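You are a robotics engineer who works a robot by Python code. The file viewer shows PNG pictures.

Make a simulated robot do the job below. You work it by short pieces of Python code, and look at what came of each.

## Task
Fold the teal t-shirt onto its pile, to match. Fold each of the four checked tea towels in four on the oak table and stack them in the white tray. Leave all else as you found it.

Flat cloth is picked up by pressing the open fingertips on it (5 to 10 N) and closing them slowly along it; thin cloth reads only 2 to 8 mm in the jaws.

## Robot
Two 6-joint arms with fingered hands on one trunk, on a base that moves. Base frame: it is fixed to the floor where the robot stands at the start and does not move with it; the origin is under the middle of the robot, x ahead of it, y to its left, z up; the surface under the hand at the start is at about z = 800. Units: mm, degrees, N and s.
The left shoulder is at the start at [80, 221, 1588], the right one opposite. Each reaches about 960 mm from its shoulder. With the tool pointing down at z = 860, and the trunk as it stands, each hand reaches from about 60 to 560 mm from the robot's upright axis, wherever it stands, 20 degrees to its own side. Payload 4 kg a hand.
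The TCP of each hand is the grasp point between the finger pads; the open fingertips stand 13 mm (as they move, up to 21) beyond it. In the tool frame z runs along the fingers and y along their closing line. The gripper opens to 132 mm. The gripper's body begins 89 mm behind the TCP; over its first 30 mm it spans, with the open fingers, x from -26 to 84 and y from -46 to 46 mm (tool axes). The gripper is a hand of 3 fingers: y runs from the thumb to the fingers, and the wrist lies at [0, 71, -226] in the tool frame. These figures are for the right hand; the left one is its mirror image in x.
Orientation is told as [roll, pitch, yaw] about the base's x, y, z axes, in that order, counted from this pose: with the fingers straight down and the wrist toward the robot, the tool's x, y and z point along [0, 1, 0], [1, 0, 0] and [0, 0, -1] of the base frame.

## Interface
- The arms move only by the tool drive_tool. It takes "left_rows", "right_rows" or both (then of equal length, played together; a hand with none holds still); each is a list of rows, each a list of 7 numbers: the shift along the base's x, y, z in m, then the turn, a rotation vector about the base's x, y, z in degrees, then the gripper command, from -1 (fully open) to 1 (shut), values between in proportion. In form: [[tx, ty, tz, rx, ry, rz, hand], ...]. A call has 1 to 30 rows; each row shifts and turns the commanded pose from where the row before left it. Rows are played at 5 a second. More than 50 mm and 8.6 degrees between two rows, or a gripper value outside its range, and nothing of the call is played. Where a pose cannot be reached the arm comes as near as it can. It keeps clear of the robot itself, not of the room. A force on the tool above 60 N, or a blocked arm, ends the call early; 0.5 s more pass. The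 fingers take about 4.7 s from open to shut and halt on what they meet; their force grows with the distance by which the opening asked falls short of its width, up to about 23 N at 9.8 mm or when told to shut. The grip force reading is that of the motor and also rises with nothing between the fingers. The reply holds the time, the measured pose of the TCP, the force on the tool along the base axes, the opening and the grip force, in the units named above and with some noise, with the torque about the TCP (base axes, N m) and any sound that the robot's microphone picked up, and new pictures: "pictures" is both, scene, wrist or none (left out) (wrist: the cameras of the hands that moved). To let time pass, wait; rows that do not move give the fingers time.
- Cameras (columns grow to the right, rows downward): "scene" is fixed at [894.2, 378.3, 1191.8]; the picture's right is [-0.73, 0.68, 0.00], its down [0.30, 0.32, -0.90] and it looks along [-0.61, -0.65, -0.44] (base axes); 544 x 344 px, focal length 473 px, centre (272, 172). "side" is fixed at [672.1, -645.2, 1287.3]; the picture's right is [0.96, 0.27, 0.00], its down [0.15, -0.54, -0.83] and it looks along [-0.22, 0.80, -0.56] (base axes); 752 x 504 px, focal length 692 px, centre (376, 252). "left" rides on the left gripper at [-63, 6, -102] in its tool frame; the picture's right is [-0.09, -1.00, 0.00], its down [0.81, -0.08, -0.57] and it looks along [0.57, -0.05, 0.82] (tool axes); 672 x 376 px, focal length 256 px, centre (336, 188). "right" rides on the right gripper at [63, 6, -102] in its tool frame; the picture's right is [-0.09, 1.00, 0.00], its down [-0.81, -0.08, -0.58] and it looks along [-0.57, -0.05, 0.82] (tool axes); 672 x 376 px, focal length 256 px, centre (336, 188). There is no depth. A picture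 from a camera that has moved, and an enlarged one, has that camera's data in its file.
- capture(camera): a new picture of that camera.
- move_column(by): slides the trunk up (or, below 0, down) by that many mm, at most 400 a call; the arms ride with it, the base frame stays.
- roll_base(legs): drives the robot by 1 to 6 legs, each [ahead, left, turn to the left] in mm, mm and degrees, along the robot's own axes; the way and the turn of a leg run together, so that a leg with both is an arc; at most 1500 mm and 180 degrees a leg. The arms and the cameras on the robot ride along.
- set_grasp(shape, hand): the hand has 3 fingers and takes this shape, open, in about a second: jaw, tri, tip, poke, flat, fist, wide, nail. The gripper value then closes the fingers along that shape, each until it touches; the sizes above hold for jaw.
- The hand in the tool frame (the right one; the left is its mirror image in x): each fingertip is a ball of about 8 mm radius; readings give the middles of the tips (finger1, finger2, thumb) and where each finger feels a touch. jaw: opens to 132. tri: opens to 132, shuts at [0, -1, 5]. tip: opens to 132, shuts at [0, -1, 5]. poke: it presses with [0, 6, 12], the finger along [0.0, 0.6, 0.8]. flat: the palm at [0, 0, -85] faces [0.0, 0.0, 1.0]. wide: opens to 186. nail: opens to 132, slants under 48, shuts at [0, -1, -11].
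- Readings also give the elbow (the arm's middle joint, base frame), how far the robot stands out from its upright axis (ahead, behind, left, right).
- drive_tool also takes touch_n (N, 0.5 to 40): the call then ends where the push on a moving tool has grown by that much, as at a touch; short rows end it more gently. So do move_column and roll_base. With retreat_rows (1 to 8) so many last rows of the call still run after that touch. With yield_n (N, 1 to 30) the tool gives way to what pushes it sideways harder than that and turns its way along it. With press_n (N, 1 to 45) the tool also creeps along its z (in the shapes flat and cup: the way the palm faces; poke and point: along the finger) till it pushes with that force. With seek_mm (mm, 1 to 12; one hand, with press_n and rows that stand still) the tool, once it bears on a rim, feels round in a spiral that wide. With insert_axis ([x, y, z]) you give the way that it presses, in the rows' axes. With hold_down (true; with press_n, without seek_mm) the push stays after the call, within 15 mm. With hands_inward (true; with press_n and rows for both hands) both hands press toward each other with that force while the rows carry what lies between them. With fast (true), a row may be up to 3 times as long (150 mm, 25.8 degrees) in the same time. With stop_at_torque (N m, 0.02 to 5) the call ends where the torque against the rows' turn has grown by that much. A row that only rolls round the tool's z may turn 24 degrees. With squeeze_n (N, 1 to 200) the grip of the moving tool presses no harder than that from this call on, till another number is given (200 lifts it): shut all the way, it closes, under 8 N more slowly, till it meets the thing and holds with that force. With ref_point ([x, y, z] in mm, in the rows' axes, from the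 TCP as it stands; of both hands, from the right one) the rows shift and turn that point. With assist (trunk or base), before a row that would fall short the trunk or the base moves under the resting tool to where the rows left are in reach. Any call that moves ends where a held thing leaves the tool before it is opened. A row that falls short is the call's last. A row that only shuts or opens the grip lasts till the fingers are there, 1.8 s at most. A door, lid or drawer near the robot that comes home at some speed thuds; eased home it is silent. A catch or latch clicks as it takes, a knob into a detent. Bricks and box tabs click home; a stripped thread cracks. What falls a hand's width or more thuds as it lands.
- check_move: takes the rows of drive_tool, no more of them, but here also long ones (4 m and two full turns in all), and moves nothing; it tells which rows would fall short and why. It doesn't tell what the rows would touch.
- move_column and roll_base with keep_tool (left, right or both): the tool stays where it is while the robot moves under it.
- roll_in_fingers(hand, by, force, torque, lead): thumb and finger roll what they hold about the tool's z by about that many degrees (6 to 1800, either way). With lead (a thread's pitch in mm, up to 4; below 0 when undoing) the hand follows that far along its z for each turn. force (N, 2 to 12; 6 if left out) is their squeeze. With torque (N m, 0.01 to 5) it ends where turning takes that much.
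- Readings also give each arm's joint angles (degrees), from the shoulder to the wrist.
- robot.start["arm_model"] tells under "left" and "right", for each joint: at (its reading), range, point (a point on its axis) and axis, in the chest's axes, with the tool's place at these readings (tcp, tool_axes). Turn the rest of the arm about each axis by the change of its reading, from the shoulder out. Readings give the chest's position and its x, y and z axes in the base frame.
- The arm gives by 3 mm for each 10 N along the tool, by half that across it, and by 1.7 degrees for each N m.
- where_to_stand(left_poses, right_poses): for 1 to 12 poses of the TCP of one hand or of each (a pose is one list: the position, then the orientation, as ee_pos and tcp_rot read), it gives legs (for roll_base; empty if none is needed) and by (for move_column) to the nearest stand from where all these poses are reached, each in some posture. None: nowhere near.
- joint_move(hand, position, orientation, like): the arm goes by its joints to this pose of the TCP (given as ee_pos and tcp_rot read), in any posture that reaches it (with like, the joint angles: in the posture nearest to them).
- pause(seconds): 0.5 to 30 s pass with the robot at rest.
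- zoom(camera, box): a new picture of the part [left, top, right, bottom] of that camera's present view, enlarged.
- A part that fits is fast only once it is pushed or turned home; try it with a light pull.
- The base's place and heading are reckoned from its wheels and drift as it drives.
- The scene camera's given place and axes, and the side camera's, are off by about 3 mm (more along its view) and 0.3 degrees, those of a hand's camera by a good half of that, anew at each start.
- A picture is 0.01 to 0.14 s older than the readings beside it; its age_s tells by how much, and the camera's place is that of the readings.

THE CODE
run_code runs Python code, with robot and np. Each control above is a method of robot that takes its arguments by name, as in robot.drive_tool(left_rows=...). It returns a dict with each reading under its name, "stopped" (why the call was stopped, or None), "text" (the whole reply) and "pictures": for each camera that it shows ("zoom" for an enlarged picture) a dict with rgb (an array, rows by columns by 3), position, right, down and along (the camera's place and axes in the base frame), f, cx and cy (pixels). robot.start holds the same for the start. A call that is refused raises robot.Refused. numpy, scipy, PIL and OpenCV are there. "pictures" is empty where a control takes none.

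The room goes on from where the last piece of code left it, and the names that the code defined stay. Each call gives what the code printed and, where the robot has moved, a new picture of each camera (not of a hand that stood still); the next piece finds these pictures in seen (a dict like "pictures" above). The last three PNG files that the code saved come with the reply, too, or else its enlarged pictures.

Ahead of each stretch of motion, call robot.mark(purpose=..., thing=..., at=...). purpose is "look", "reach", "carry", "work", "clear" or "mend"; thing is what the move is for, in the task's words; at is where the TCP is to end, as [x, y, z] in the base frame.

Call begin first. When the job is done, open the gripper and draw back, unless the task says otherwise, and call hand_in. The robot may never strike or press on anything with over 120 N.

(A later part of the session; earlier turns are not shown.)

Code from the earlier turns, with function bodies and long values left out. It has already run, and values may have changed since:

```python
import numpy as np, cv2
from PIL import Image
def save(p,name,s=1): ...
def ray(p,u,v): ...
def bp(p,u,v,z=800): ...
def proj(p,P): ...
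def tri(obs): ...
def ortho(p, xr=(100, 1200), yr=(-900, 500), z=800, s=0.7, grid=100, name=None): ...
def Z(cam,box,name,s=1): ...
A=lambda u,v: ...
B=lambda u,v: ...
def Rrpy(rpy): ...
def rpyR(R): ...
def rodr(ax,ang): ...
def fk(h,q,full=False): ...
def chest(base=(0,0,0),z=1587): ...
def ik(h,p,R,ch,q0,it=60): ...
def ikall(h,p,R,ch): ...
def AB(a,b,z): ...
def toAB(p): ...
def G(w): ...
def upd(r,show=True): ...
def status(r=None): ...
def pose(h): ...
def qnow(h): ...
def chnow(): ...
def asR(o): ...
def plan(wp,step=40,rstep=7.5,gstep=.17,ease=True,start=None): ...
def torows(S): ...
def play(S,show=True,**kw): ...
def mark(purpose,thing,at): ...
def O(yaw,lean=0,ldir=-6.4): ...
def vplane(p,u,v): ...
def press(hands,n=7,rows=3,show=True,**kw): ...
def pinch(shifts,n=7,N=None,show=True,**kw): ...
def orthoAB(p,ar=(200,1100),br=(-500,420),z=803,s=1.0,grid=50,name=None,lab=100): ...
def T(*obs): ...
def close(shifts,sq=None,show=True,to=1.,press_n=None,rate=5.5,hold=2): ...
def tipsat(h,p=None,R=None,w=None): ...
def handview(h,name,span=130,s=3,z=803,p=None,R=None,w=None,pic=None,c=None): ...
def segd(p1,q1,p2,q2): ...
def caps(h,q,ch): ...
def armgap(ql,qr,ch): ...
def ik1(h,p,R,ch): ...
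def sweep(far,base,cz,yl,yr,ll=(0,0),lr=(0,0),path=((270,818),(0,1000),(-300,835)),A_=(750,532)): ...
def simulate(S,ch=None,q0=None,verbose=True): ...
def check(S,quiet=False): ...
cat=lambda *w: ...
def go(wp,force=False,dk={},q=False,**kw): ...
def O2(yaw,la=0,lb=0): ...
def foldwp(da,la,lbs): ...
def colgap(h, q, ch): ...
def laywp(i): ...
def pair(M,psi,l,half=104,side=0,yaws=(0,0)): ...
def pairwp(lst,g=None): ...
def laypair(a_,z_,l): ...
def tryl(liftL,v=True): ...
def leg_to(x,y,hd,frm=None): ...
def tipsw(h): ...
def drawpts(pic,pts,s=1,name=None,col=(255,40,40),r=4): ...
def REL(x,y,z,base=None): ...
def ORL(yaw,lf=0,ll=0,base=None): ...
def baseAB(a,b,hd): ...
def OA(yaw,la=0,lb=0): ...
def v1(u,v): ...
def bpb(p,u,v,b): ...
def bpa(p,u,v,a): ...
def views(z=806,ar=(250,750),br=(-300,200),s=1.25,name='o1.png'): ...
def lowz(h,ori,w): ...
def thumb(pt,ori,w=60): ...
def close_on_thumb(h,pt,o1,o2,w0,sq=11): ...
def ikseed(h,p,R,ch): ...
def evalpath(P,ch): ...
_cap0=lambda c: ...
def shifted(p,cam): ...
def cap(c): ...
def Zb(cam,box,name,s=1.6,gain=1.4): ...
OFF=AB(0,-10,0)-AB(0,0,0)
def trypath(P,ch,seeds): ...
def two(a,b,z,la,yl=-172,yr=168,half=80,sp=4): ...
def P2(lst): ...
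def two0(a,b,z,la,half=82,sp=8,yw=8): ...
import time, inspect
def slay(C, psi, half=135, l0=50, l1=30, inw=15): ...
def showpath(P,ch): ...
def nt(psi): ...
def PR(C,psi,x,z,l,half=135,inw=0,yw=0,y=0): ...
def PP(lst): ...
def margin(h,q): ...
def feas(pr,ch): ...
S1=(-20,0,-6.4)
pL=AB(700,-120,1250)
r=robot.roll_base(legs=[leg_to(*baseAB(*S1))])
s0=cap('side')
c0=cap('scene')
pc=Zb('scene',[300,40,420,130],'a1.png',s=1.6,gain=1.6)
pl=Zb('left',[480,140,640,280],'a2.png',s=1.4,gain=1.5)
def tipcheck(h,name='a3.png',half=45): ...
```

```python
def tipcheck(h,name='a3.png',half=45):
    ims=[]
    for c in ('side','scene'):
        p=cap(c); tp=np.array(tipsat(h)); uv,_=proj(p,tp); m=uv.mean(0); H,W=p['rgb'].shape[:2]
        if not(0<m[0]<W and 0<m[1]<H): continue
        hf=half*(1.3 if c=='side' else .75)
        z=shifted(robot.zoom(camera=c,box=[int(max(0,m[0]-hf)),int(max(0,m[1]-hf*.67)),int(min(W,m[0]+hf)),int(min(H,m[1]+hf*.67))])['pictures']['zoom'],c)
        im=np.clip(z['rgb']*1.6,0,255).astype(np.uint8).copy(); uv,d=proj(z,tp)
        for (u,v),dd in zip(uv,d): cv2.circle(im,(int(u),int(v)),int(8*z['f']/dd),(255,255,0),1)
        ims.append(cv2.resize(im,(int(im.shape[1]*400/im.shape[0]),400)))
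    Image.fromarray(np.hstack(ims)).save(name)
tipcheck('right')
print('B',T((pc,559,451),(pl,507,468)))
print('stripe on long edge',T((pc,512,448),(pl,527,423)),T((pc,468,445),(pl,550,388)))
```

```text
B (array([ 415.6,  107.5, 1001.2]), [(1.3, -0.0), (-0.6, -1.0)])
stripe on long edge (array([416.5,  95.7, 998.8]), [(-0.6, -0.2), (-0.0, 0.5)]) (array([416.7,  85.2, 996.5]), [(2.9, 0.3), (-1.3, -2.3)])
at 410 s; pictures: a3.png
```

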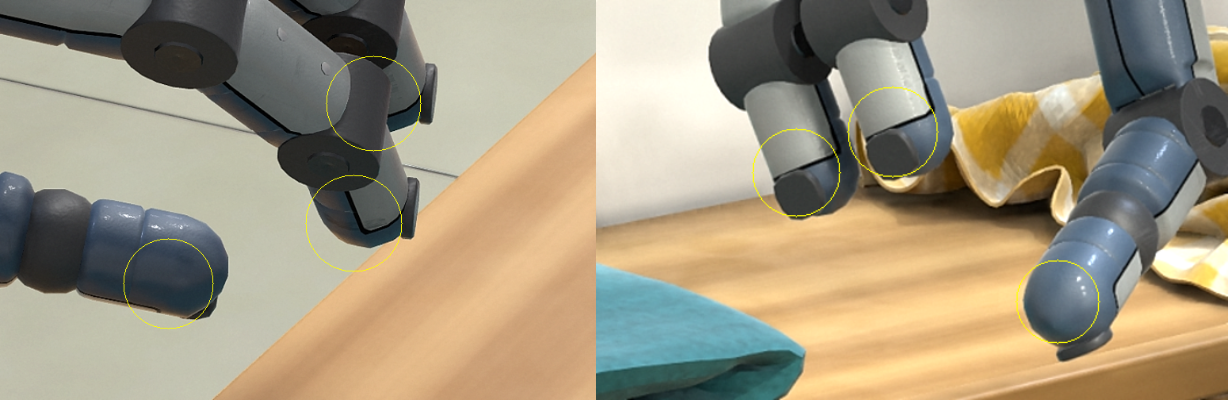

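```python
OFF=AB(-1,-14,0)-AB(0,0,0)
ch=chnow()
for bl in (-40,20,80):
  for (yw,la,lb) in ((-90,65,0),(-80,62,15),(-110,65,0)):
    ql=ikseed('left',AB(530,bl,1250),OA(yw,la,lb),ch)
    s='L b%d %s %s'%(bl,(yw,la,lb),None if ql is None else ql.round())
    if ql is not None:
      for (d,yr,lr) in ((0,-90,55),(-25,-115,55)):
        n,_=nt(d); R=OA(yr,lr*n[0],lr*n[1])
        for back in (0,70):
            qr=ikseed('right',AB(500,bl,985)-back*R[:,2],R,ch)
            s+='\n     R d%d back%d %s'%(d,back,None if qr is None else (qr.round(),round(armgap(ql,qr,ch)),round(colgap('right',qr,ch))))
    print(s)
```

```text
L b-40 (-90, 65, 0) [ -51.    9.  108.  -75. -102.  -41.]
     R d0 back0 (array([-25., -13.,  93.,  50., -26.,  58.]), 71, 94)
     R d0 back70 (array([-30., -22., 107.,  35., -26.,  75.]), 48, 101)
     R d-25 back0 (array([-40.,  -8.,  88., -45., -24., 165.]), 62, 108)
     R d-25 back70 (array([-50., -12.,  99., -48., -35., 169.]), 21, 114)
L b-40 (-80, 62, 15) [ -52.   16.   98.  -81. -114.  -40.]
     R d0 back0 (array([-25., -13.,  93.,  50., -26.,  58.]), 68, 94)
     R d0 back70 (array([-30., -22., 107.,  35., -26.,  75.]), 41, 101)
     R d-25 back0 (array([-40.,  -8.,  88., -45., -24., 165.]), 70, 108)
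     R d-25 back70 (array([-50., -12.,  99., -48., -35., 169.]), 15, 114)
L b-40 (-110, 65, 0) [-51.   7. 107. -83. -92. -55.]
     R d0 back0 (array([-25., -13.,  93.,  50., -26.,  58.]), 65, 94)
     R d0 back70 (array([-30., -22., 107.,  35., -26.,  75.]), 41, 101)
     R d-25 back0 (array([-40.,  -8.,  88., -45., -24., 165.]), 65, 108)
     R d-25 back70 (array([-50., -12.,  99., -48., -35., 169.]), 13, 114)
L b20 (-90, 65, 0) [-45.   3. 116. -73. -97. -44.]
     R d0 back0 (array([-35.,  -9.,  89.,  33., -20.,  78.]), 77, 106)
     R d0 back70 (array([-42., -17., 103.,  11., -22., 102.]), 48, 111)
     R d-25 back0 None
     R d-25 back70 None
L b20 (-80, 62, 15) [ -47.   10.  107.  -80. -110.  -43.]
     R d0 back0 (array([-35.,  -9.,  89.,  33., -20.,  78.]), 75, 106)
     R d0 back70 (array([-42., -17., 103.,  11., -22., 102.]), 37, 111)
     R d-25 back0 None
     R d-25 back70 None
L b20 (-110, 65, 0) [-45.   0. 115. -81. -87. -57.]
     R d0 back0 (array([-35.,  -9.,  89.,  33., -20.,  78.]), 70, 106)
     R d0 back70 (array([-42., -17., 103.,  11., -22., 102.]), 43, 111)
     R d-25 back0 None
     R d-25 back70 None
L b80 (-90, 65, 0) [-38.  -3. 123. -69. -92. -47.]
     R d0 back0 (array([-43.,  -3.,  83.,  11., -16., 102.]), 84, 115)
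     R d0 back70 (array([-50., -10.,  97.,  -9., -23., 124.]), 48, 112)
     R d-25 back0 None
     R d-25 back70 None
L b80 (-80, 62, 15) [ -41.    4.  115.  -78. -105.  -46.]
     R d0 back0 (array([-43.,  -3.,  83.,  11., -16., 102.]), 80, 115)
     R d0 back70 (array([-50., -10.,  97.,  -9., -23., 124.]), 36, 112)
     R d-25 back0 None
     R d-25 back70 None
L b80 (-110, 65, 0) [-38.  -6. 122. -77. -81. -58.]
     R d0 back0 (array([-43.,  -3.,  83.,  11., -16., 102.]), 77, 115)
     R d0 back70 (array([-50., -10.,  97.,  -9., -23., 124.]), 43, 112)
     R d-25 back0 None
     R d-25 back70 None
at 410 s; pictures: none, as the robot has not moved
```

```python
pL=AB(530,10,1250)
mark('work','red tea towel',pL)
r=go({'left':[(AB(490,50,1250),OA(-45,64,-15),None),(pL,OA(-92,65,0),None)]},step=30,rstep=8.2)
s0=cap('side'); Image.fromarray(s0['rgb']).resize((1128,756),Image.LANCZOS).save('a2.png')
c0=cap('scene'); Image.fromarray(c0['rgb']).resize((1088,688),Image.LANCZOS).save('a3.png')
```

```text
left n 15 maxerr 0.2@15 qmin [ -46.  -15.  115.  -74. -106.  -45.] qmax [ -8.   4. 142.  23. -97.   9.] dq 8 elbow z 1211
  arm gap 121@15
t 414.8 stopped None base [-22.4, 2.0, -7.1] chest [-18.7, -0.6, 1587.2]
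  left [525.1, -46.6, 1250.6] [65.0, 1.5, -97.2] F [-0.9, -1.2, 2.2] w 0.0 gf 10.7 q [-46.   3. 115. -74. -98. -45.]
  right [386.8, -192.5, 984.1] [34.2, -38.3, -9.5] F [-0.1, 1.1, 1.3] w 40.5 gf 0.0 q [  9. -14. 104.  25. -99. -26.]
    left joints allow a turn about the tool's z of [110.0, -220.0]
at 415 s; pictures: scene, left, side, a2.png, a3.png
```

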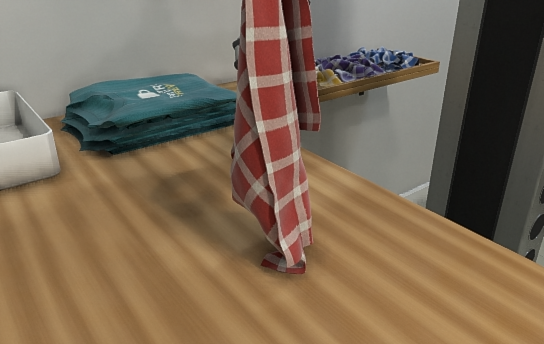

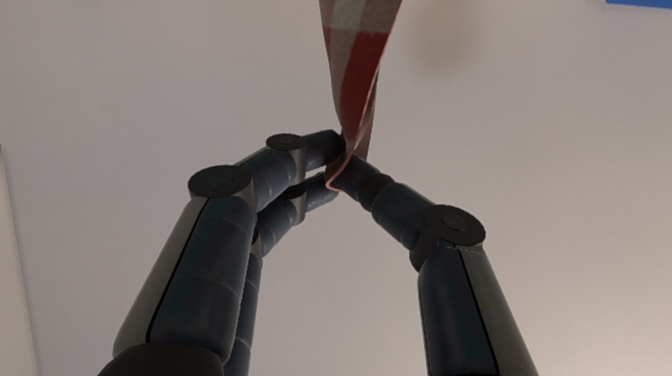

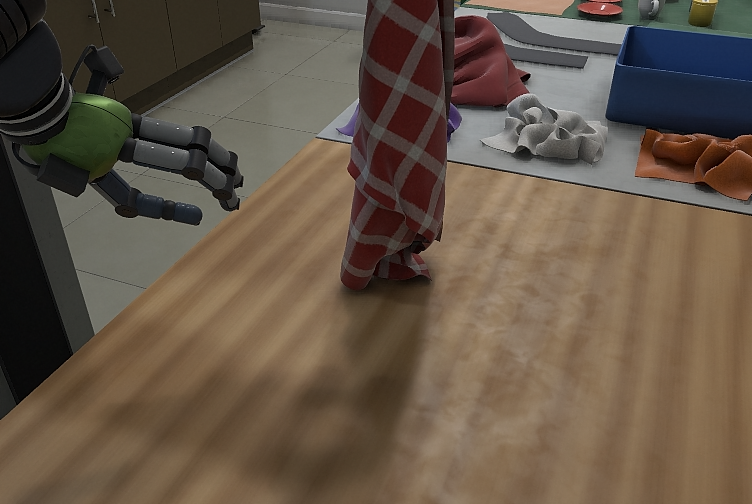

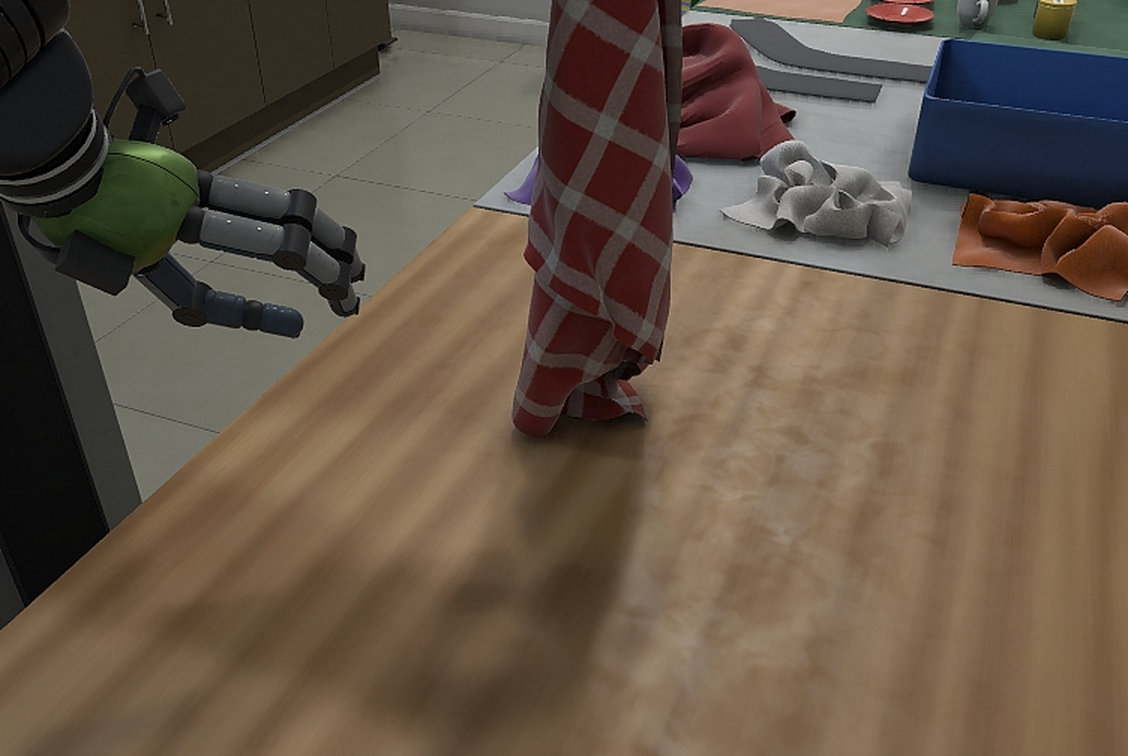

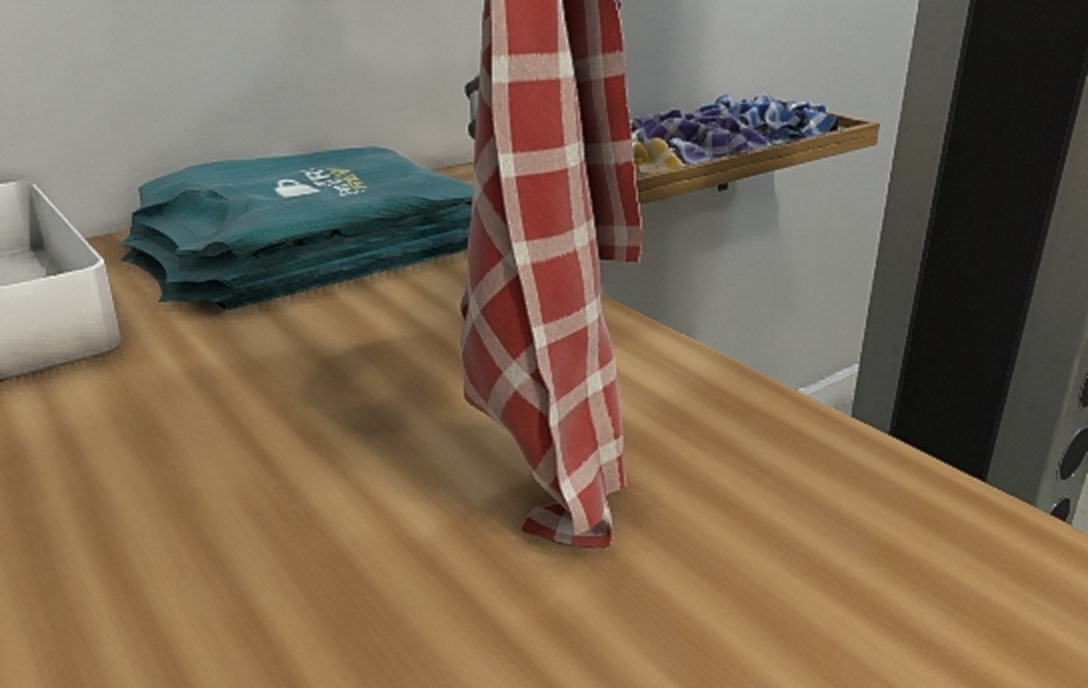

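```python
pc=Zb('scene',[250,50,370,145],'a1.png',s=1.6,gain=1.6)
for z in (975,965,955,945): print(z,toAB(bp(c0,320,131,z)).round())
ps=Zb('side',[300,90,470,300],'a2.png',s=1.3,gain=1.8)
```

```text
975 [466.  53. 975.]
965 [448.  34. 965.]
955 [431.  15. 955.]
945 [413.  -4. 945.]
at 416 s; pictures: a1.png, a2.png
```

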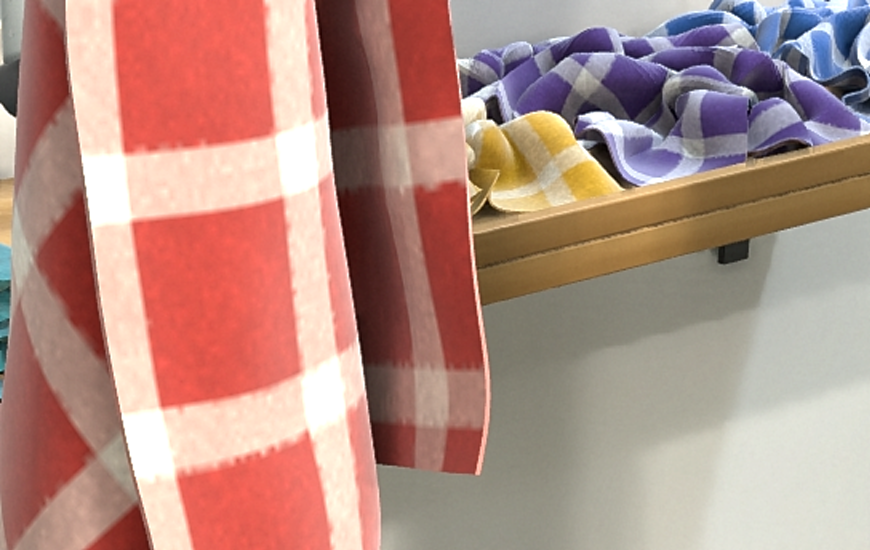

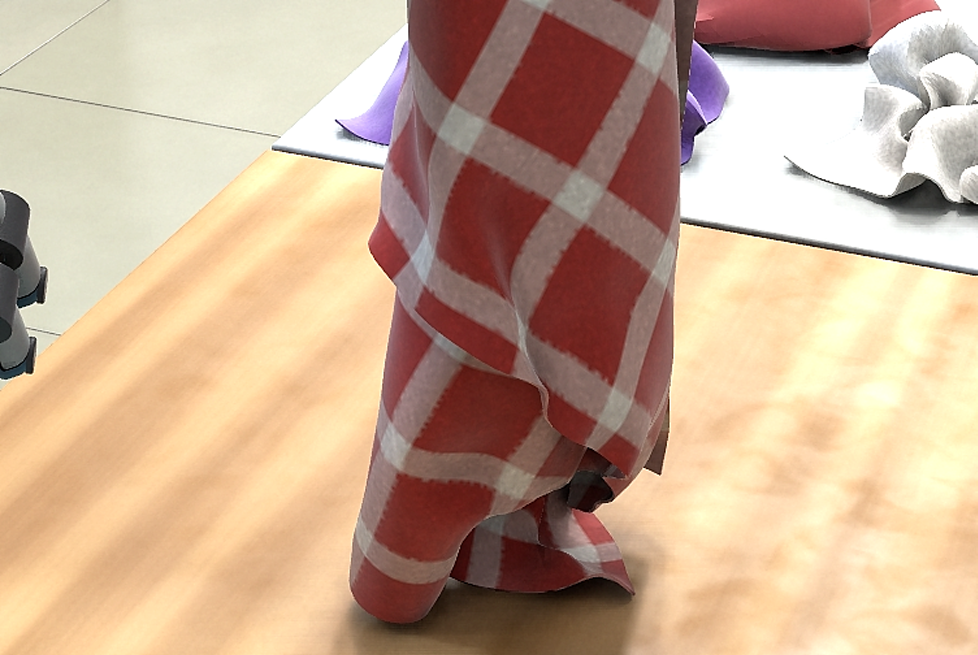

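```python
ch=chnow()
for yw in (-90,-45,0,45,70,90):
    s='yaw %d:'%yw
    for z in (1130,1180,1230):
        for l in range(10,70,5):
            q=ikseed('left',AB(500,40,z),OA(yw,l,0),ch)
            if q is not None and margin('left',q)>3: s+='  z%d l%d %s'%(z,l,q.round()); break
    print(s)
```

```text
yaw -90:  z1130 l30 [ -37.    7.  107.  -52. -110.  -63.]  z1180 l40 [ -39.    5.  115.  -59. -109.  -61.]  z1230 l45 [ -41.    6.  120.  -63. -110.  -64.]
yaw -45:  z1130 l50 [ -37.    1.  112.  -35. -112.   -9.]  z1180 l60 [ -40.   -1.  118.  -42. -109.   -7.]  z1230 l65 [ -41.   -0.  124.  -46. -110.   -9.]
yaw 0:  z1130 l50 [ -29.   -0.  117.   -5. -107.   28.]  z1180 l55 [ -30.   -0.  123.   -8. -110.   27.]  z1230 l65 [ -33.   -2.  129.  -14. -106.   27.]
yaw 45:  z1130 l30 [ -18.    5.  113.   27. -108.   68.]  z1180 l35 [ -19.    6.  121.   26. -111.   69.]  z1230 l45 [ -21.    4.  129.   21. -109.   67.]
yaw 70:  z1130 l10 [ -14.   13.  105.   40. -108.   97.]  z1180 l15 [ -15.   13.  113.   39. -111.  100.]  z1230 l25 [ -16.   12.  123.   35. -111.   99.]
yaw 90:  z1130 l10 [-14.   9. 109.  36. -96. 112.]  z1180 l10 [ -14.   12.  114.   37. -102.  117.]  z1230 l10 [ -14.   17.  118.   38. -109.  122.]
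at 416 s; pictures: none, as the robot has not moved
```

```python
pL=AB(510,70,1220)
mark('work','red tea towel',pL)
r=go({'left':[(AB(525,25,1225),OA(-45,64,0),None),(AB(520,40,1205),OA(0,58,0),None),(AB(515,55,1205),OA(45,40,0),None),(pL,OA(88,14,0),None)]},step=30,rstep=8.2)
s0=cap('side'); Image.fromarray(s0['rgb']).resize((1128,756),Image.LANCZOS).save('a2.png')
c0=cap('scene'); Image.fromarray(c0['rgb']).resize((1088,688),Image.LANCZOS).save('a3.png')
```

```text
left n 25 maxerr 0.0@0 qmin [ -46.    3.  115.  -74. -113.  -45.] qmax [-10.  14. 124.  39. -97. 115.] dq 8 elbow z 1215
  arm gap 122@0
t 421.2 stopped None base [-22.4, 2.0, -7.1] chest [-18.0, -0.2, 1587.2]
  left [514.8, 13.5, 1220.2] [-14.2, -0.7, 81.3] F [-0.2, -0.4, -0.1] w 0.0 gf 11.3 q [ -10.   14.  120.   39. -108.  114.]
  right [386.8, -192.2, 984.2] [34.2, -38.3, -9.5] F [0.0, 1.0, 0.6] w 40.5 gf 0.0 q [  9. -15. 104.  25. -99. -26.]
    left joints allow a turn about the tool's z of [10.0, -60.0]
at 422 s; pictures: scene, left, side, a2.png, a3.png
```

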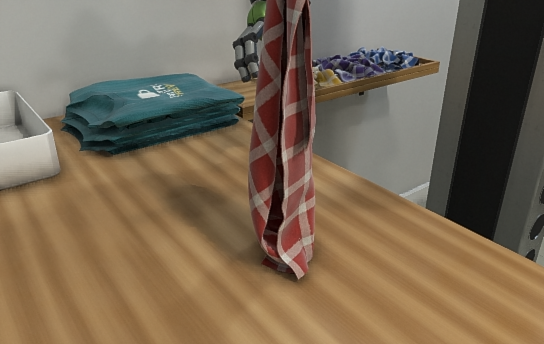

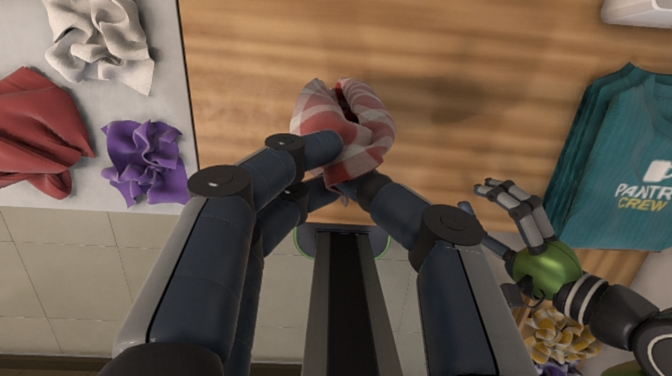

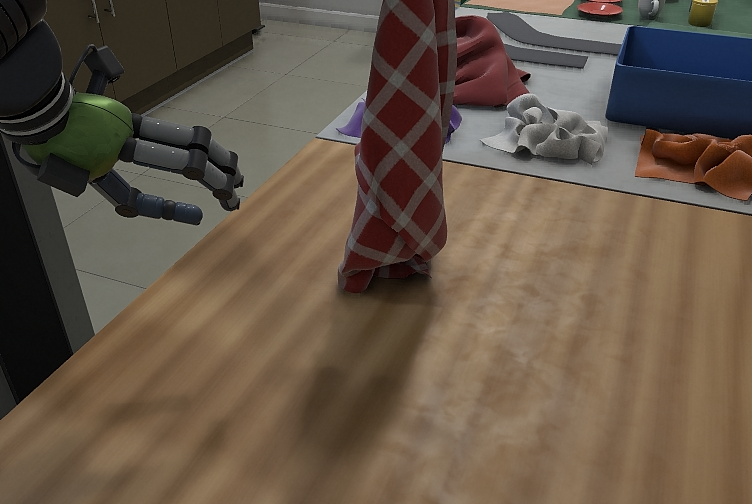

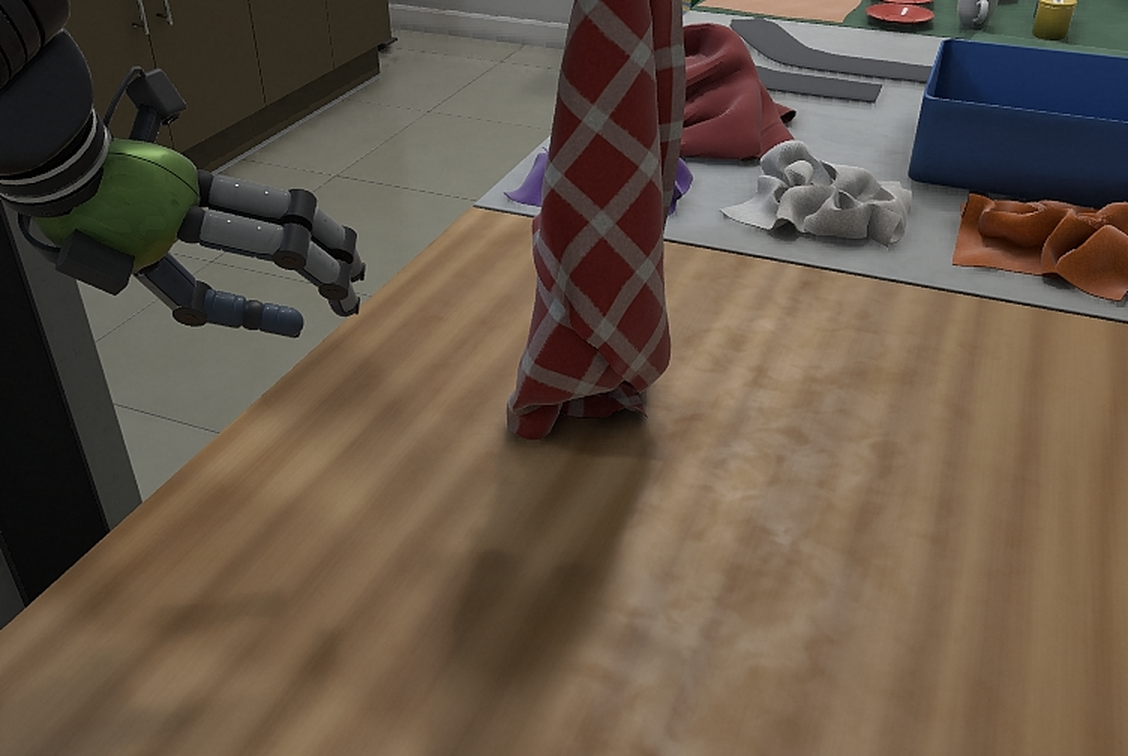

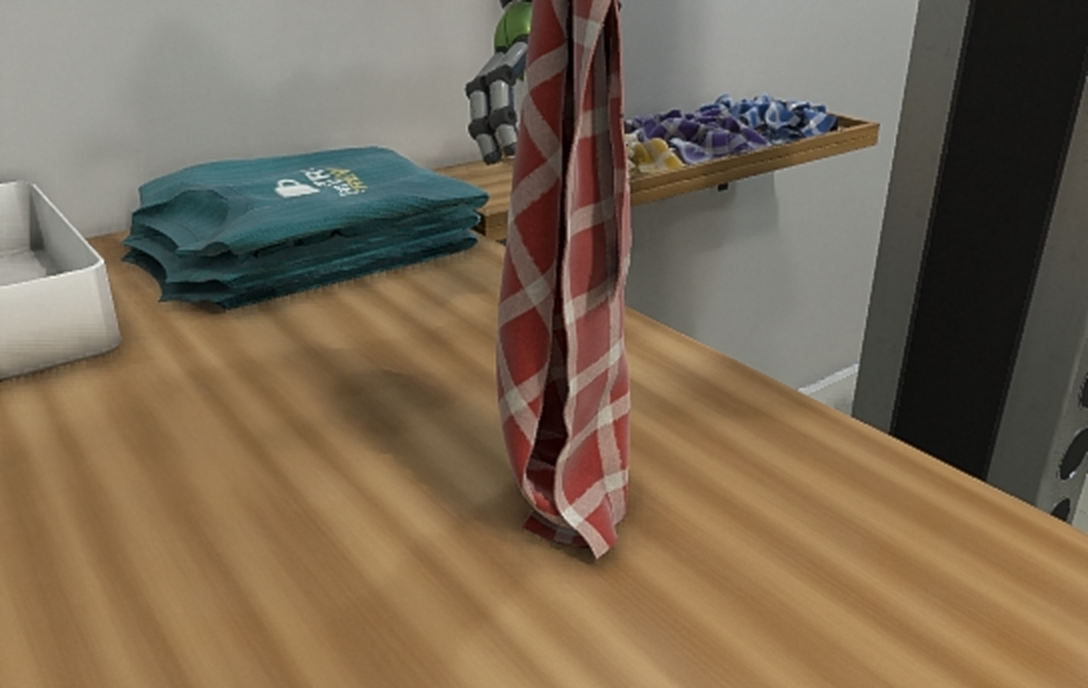

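```python
pc=Zb('scene',[215,0,375,190],'a1.png',s=2.0,gain=1.6)
pl=Zb('left',[270,60,420,220],'a2.png',s=1.6,gain=1.5)
```

```text
at 426 s; pictures: a1.png, a2.png
```

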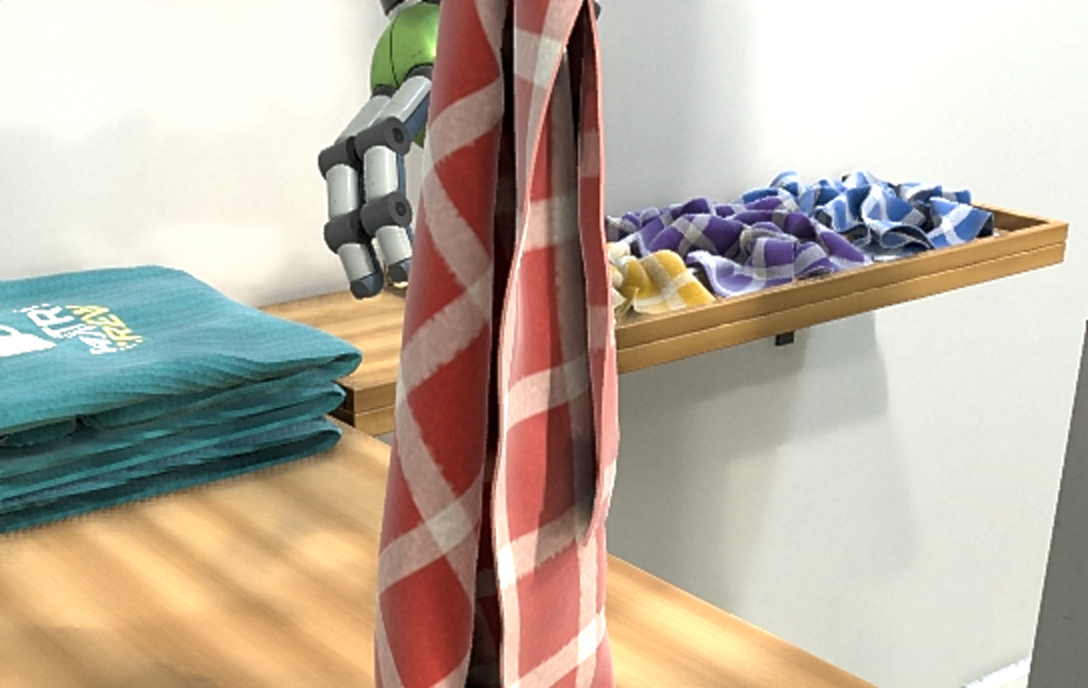

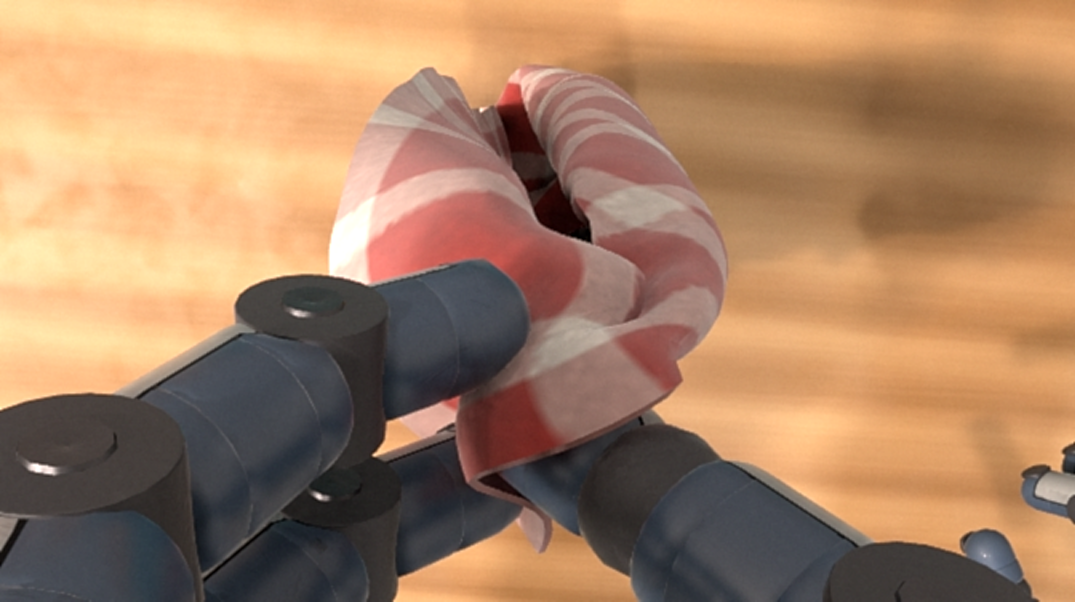

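```python
ch=chnow()
for a in (510,560):
  for yw in (70,90,110):
    s='a %d yaw %d:'%(a,yw)
    for z in (1300,1350,1380):
        for l in range(10,85,5):
            q=ikseed('left',AB(a,60,z),OA(yw,l,0),ch)
            if q is not None and margin('left',q)>3: s+='  z%d l%d %s'%(z,l,q.round()); break
    print(s)
```

```text
a 510 yaw 70:  z1300 l40 [ -15.   11.  134.   31. -109.   93.]  z1350 l50 [ -17.   12.  141.   28. -108.   90.]  z1380 l55 [ -18.   13.  143.   26. -108.   89.]
a 510 yaw 90:  z1300 l25 [ -13.   17.  130.   35. -109.  118.]  z1350 l35 [ -15.   18.  137.   32. -108.  116.]  z1380 l40 [ -15.   19.  140.   31. -109.  115.]
a 510 yaw 110:  z1300 l10 [ -13.   22.  124.   32. -109.  141.]  z1350 l20 [ -14.   23.  132.   30. -109.  140.]  z1380 l25 [ -15.   25.  135.   28. -110.  139.]
a 560 yaw 70:  z1300 l35 [ -13.   20.  123.   35. -112.   94.]  z1350 l45 [ -14.   20.  130.   31. -110.   91.]  z1380 l50 [ -14.   21.  133.   30. -110.   90.]
a 560 yaw 90:  z1300 l20 [ -11.   25.  118.   38. -110.  118.]  z1350 l30 [ -12.   26.  125.   35. -109.  116.]  z1380 l35 [ -13.   27.  129.   34. -109.  115.]
a 560 yaw 110:  z1300 l10 [ -11.   27.  115.   33. -106.  138.]  z1350 l10 [ -11.   33.  116.   34. -112.  142.]  z1380 l20 [ -12.   32.  123.   31. -110.  139.]
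at 426 s; pictures: none, as the robot has not moved
```

```python
pL=AB(520,70,1362)
mark('work','red tea towel',pL)
r=go({'left':[(pL,OA(98,33,0),None)]},step=30,rstep=8.2)
r=robot.pause(seconds=0.6); upd(r,False)
s0=cap('side'); Image.fromarray(s0['rgb']).resize((1128,756),Image.LANCZOS).save('a2.png')
c0=cap('scene'); Image.fromarray(c0['rgb']).resize((1088,688),Image.LANCZOS).save('a3.png')
pl=Zb('left',[250,60,440,240],'a1.png',s=1.3,gain=1.5)
```

```text
left n 6 maxerr 0.0@0 qmin [ -13.   14.  119.   32. -108.  114.] qmax [ -10.   20.  136.   39. -107.  123.] dq 4 elbow z 1233
  arm gap 251@0
t 427.7 stopped None base [-22.4, 2.0, -7.1] chest [-17.9, -0.4, 1587.2]
  left [524.6, 11.0, 1362.3] [-32.4, 4.6, 90.5] F [-0.2, 0.0, 0.6] w 0.0 gf 11.3 q [ -13.   20.  137.   32. -107.  123.]
  right [386.9, -192.3, 984.1] [34.2, -38.3, -9.5] F [-0.1, 1.1, 1.0] w 40.5 gf 0.0 q [  9. -15. 104.  25. -99. -26.]
    left joints allow a turn about the tool's z of [10.0, -60.0]
at 429 s; pictures: scene, left, side, a2.png, a3.png, a1.png
```

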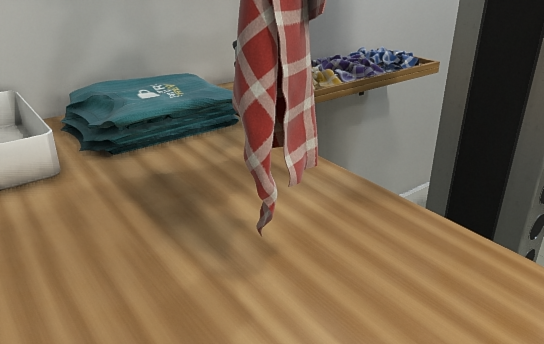

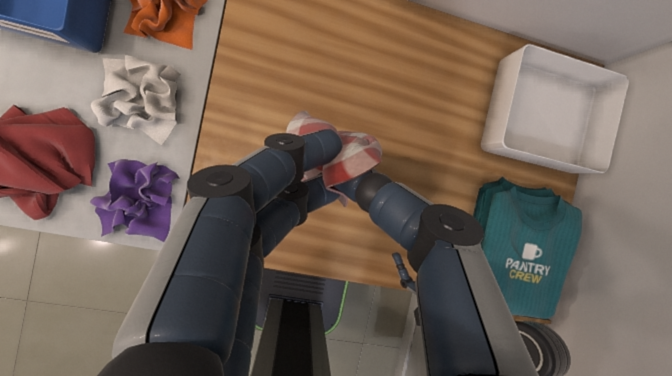

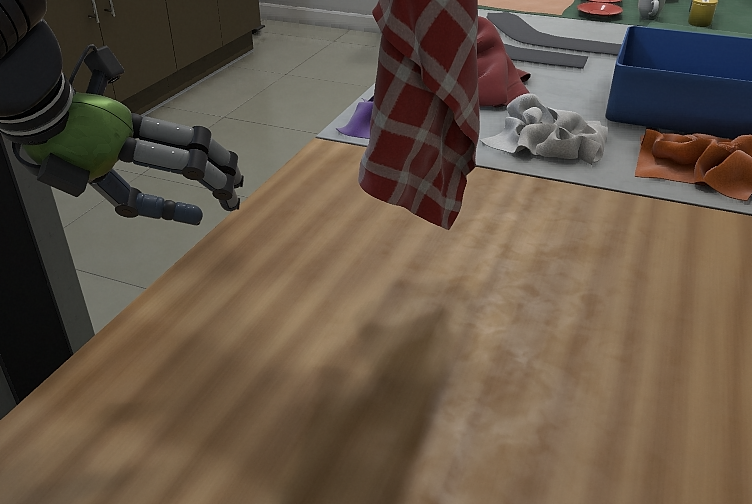

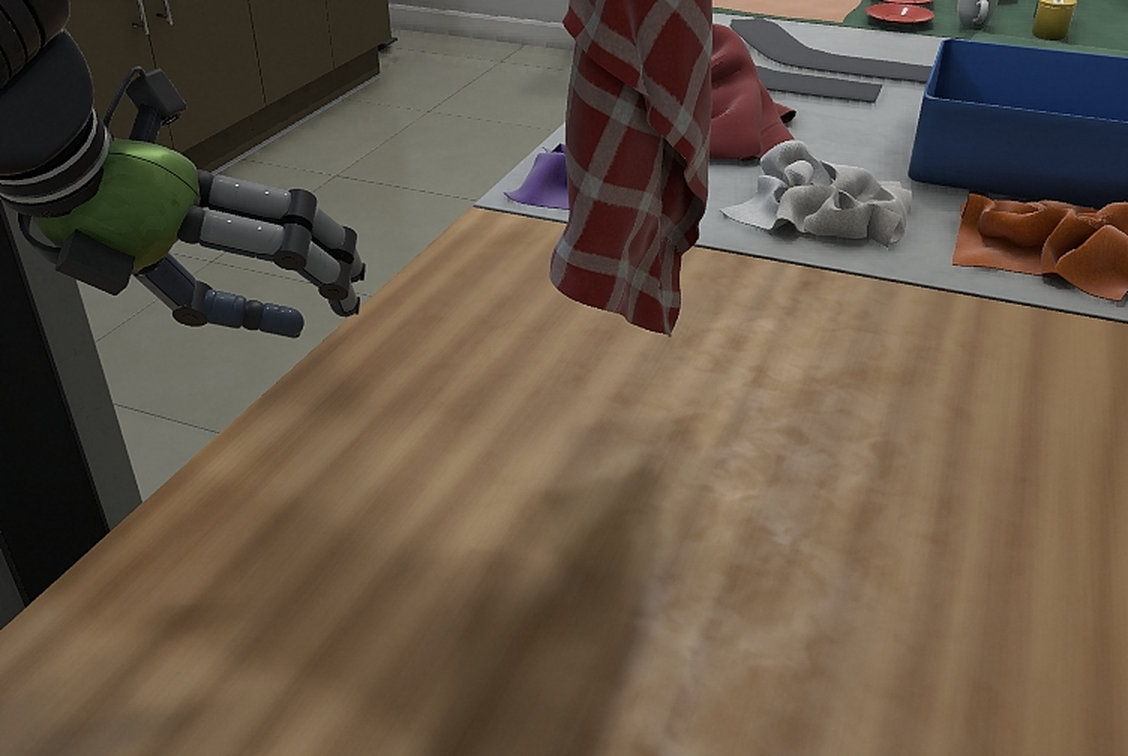

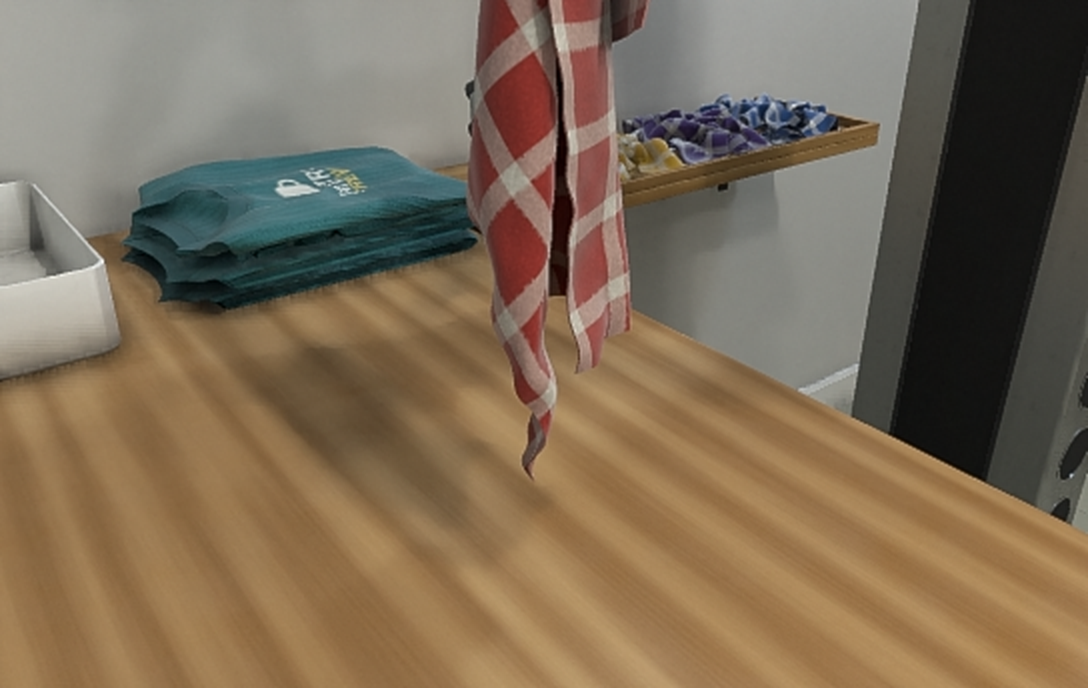

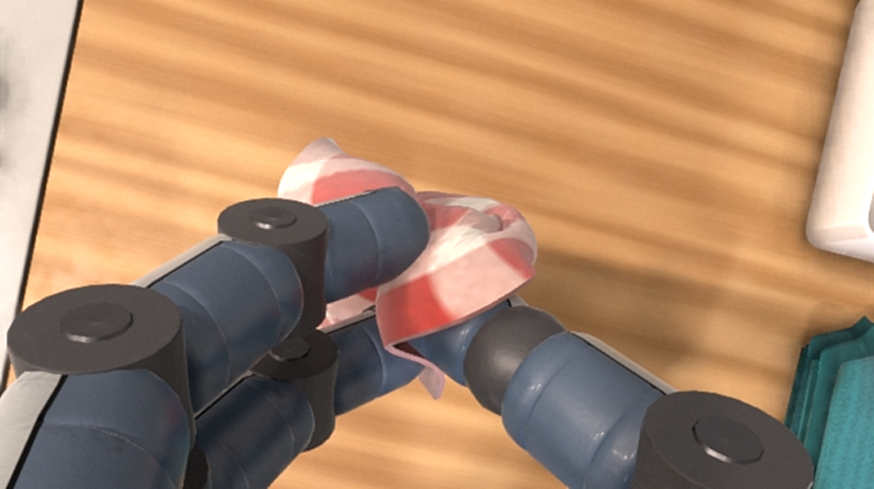

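```python
ch=chnow()
for bl in (-40,20):
  for (yw,la,lb) in ((135,20,18),(142,15,15)):
    ql,e=ik('left',AB(540,bl,1325),OA(yw,la,lb),ch,qnow('left'))
    s='L b%d %s %s e%.0f'%(bl,(yw,la,lb),ql.round(),e)
    for (d,lr) in ((0,50),(-20,50),(-35,45),(-20,60)):
        n,_=nt(d); R=OA(d-90,lr*n[0],lr*n[1])
        for back in (0,80):
            qr=ikseed('right',AB(495,bl,1075)-back*R[:,2],R,ch)
            s+='\n     R d%d l%d back%d %s'%(d,lr,back,None if qr is None else (qr.round(),round(armgap(ql,qr,ch)),round(colgap('right',qr,ch))))
    print(s)
```

```text
L b-40 (135, 20, 18) [-37.  28. 114. -15. -96. 155.] e0
     R d0 l50 back0 (array([-24., -14., 111.,  32., -44.,  82.]), 82, 91)
     R d0 l50 back80 (array([-30., -22., 126.,  23., -47.,  93.]), 54, 100)
     R d-20 l50 back0 (array([-36., -11., 109., -10., -38., 130.]), 27, 104)
     R d-20 l50 back80 (array([-46., -15., 121., -21., -48., 141.]), -30, 114)
     R d-35 l45 back0 (array([-40.,  -6., 106., -27., -49., 155.]), 9, 111)
     R d-35 l45 back80 (array([-49.,  -6., 116., -32., -62., 159.]), -60, 111)
     R d-20 l60 back0 (array([-39., -13., 105., -29., -28., 142.]), 33, 106)
     R d-20 l60 back80 (array([-52., -18., 116., -41., -40., 155.]), -20, 124)
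L b-40 (142, 15, 15) [-36.  30. 113. -15. -98. 163.] e0
     R d0 l50 back0 (array([-24., -14., 111.,  32., -44.,  82.]), 77, 91)
     R d0 l50 back80 (array([-30., -22., 126.,  23., -47.,  93.]), 50, 100)
     R d-20 l50 back0 (array([-36., -11., 109., -10., -38., 130.]), 22, 104)
     R d-20 l50 back80 (array([-46., -15., 121., -21., -48., 141.]), -33, 114)
     R d-35 l45 back0 (array([-40.,  -6., 106., -27., -49., 155.]), 3, 111)
     R d-35 l45 back80 (array([-49.,  -6., 116., -32., -62., 159.]), -66, 111)
     R d-20 l60 back0 (array([-39., -13., 105., -29., -28., 142.]), 32, 106)
     R d-20 l60 back80 (array([-52., -18., 116., -41., -40., 155.]), -16, 124)
L b20 (135, 20, 18) [-31.  25. 121. -10. -98. 150.] e0
     R d0 l50 back0 (array([-34., -10., 108.,  20., -40.,  95.]), 54, 104)
     R d0 l50 back80 (array([-41., -17., 122.,   9., -45., 108.]), 24, 110)
     R d-20 l50 back0 (array([-44.,  -5., 103., -21., -40., 142.]), 4, 111)
     R d-20 l50 back80 (array([-54.,  -8., 115., -28., -52., 150.]), -58, 112)
     R d-35 l45 back0 (array([-47.,   1.,  99., -33., -52., 163.]), -8, 121)
     R d-35 l45 back80 (array([-55.,   1., 108., -36., -64., 164.]), -77, 115)
     R d-20 l60 back0 (array([-47.,  -7.,  99., -40., -33., 154.]), 11, 110)
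     R d-20 l60 back80 (array([-59., -10., 109., -46., -46., 161.]), -51, 116)
L b20 (142, 15, 15) [ -29.   26.  120.  -10. -100.  158.] e0
     R d0 l50 back0 (array([-34., -10., 108.,  20., -40.,  95.]), 48, 104)
     R d0 l50 back80 (array([-41., -17., 122.,   9., -45., 108.]), 20, 110)
     R d-20 l50 back0 (array([-44.,  -5., 103., -21., -40., 142.]), -2, 111)
     R d-20 l50 back80 (array([-54.,  -8., 115., -28., -52., 150.]), -63, 112)
     R d-35 l45 back0 (array([-47.,   1.,  99., -33., -52., 163.]), -15, 121)
     R d-35 l45 back80 (array([-55.,   1., 108., -36., -64., 164.]), -81, 115)
     R d-20 l60 back0 (array([-47.,  -7.,  99., -40., -33., 154.]), 9, 110)
     R d-20 l60 back80 (array([-59., -10., 109., -46., -46., 161.]), -49, 116)
at 429 s; pictures: none, as the robot has not moved
```

```python
pR=AB(420,-60,1085)
mark('reach','red tea towel',pR)
r=go({'left':[(AB(530,15,1345),OA(120,25,9),None),(AB(545,-45,1325),OA(140,18,16),None)],
      'right':[(AB(415,-110,1030),OA(-35,48,20),G(45)),(pR,OA(-88,60,2),G(50))]},step=30,rstep=8.2)
if r is not None:
    r=robot.pause(seconds=0.5); upd(r,False)
    pr=cap('right'); Image.fromarray(np.clip(pr['rgb']*1.5,0,255).astype(np.uint8)).resize((1344,752),Image.LANCZOS).save('a1.png')
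    ps=Zb('side',[280,0,500,200],'a2.png',s=1.3,gain=1.8)
    pc=Zb('scene',[160,0,340,130],'a3.png',s=1.8,gain=1.5)
```

```text
left n 12 maxerr 0.1@12 qmin [ -37.   20.  113.  -16. -107.  123.] qmax [-13.  29. 136.  32. -95. 160.] dq 6 elbow z 1249
right n 12 maxerr 0.1@10 qmin [-27. -29. 104.  25. -99. -27.] qmax [  9. -14. 118.  50. -29.  67.] dq 12 elbow z 1214
  arm gap 87@12
t 433.1 stopped None base [-22.4, 2.0, -7.1] chest [-18.4, -1.2, 1587.2]
  left [536.7, -106.1, 1325.0] [-23.9, 3.4, 132.7] F [-0.1, 0.3, 0.3] w 0.0 gf 11.3 q [-37.  29. 114. -16. -96. 160.]
  right [410.6, -106.3, 1085.6] [59.8, -0.2, -94.5] F [-0.9, 1.0, 0.2] w 48.2 gf 0.0 q [-28. -29. 119.  38. -28.  69.]
    left joints allow a turn about the tool's z of [50.0, -10.0]
    right joints allow a turn about the tool's z of [20.0, -120.0]
at 435 s; pictures: scene, right, left, side, a1.png, a2.png, a3.png
```

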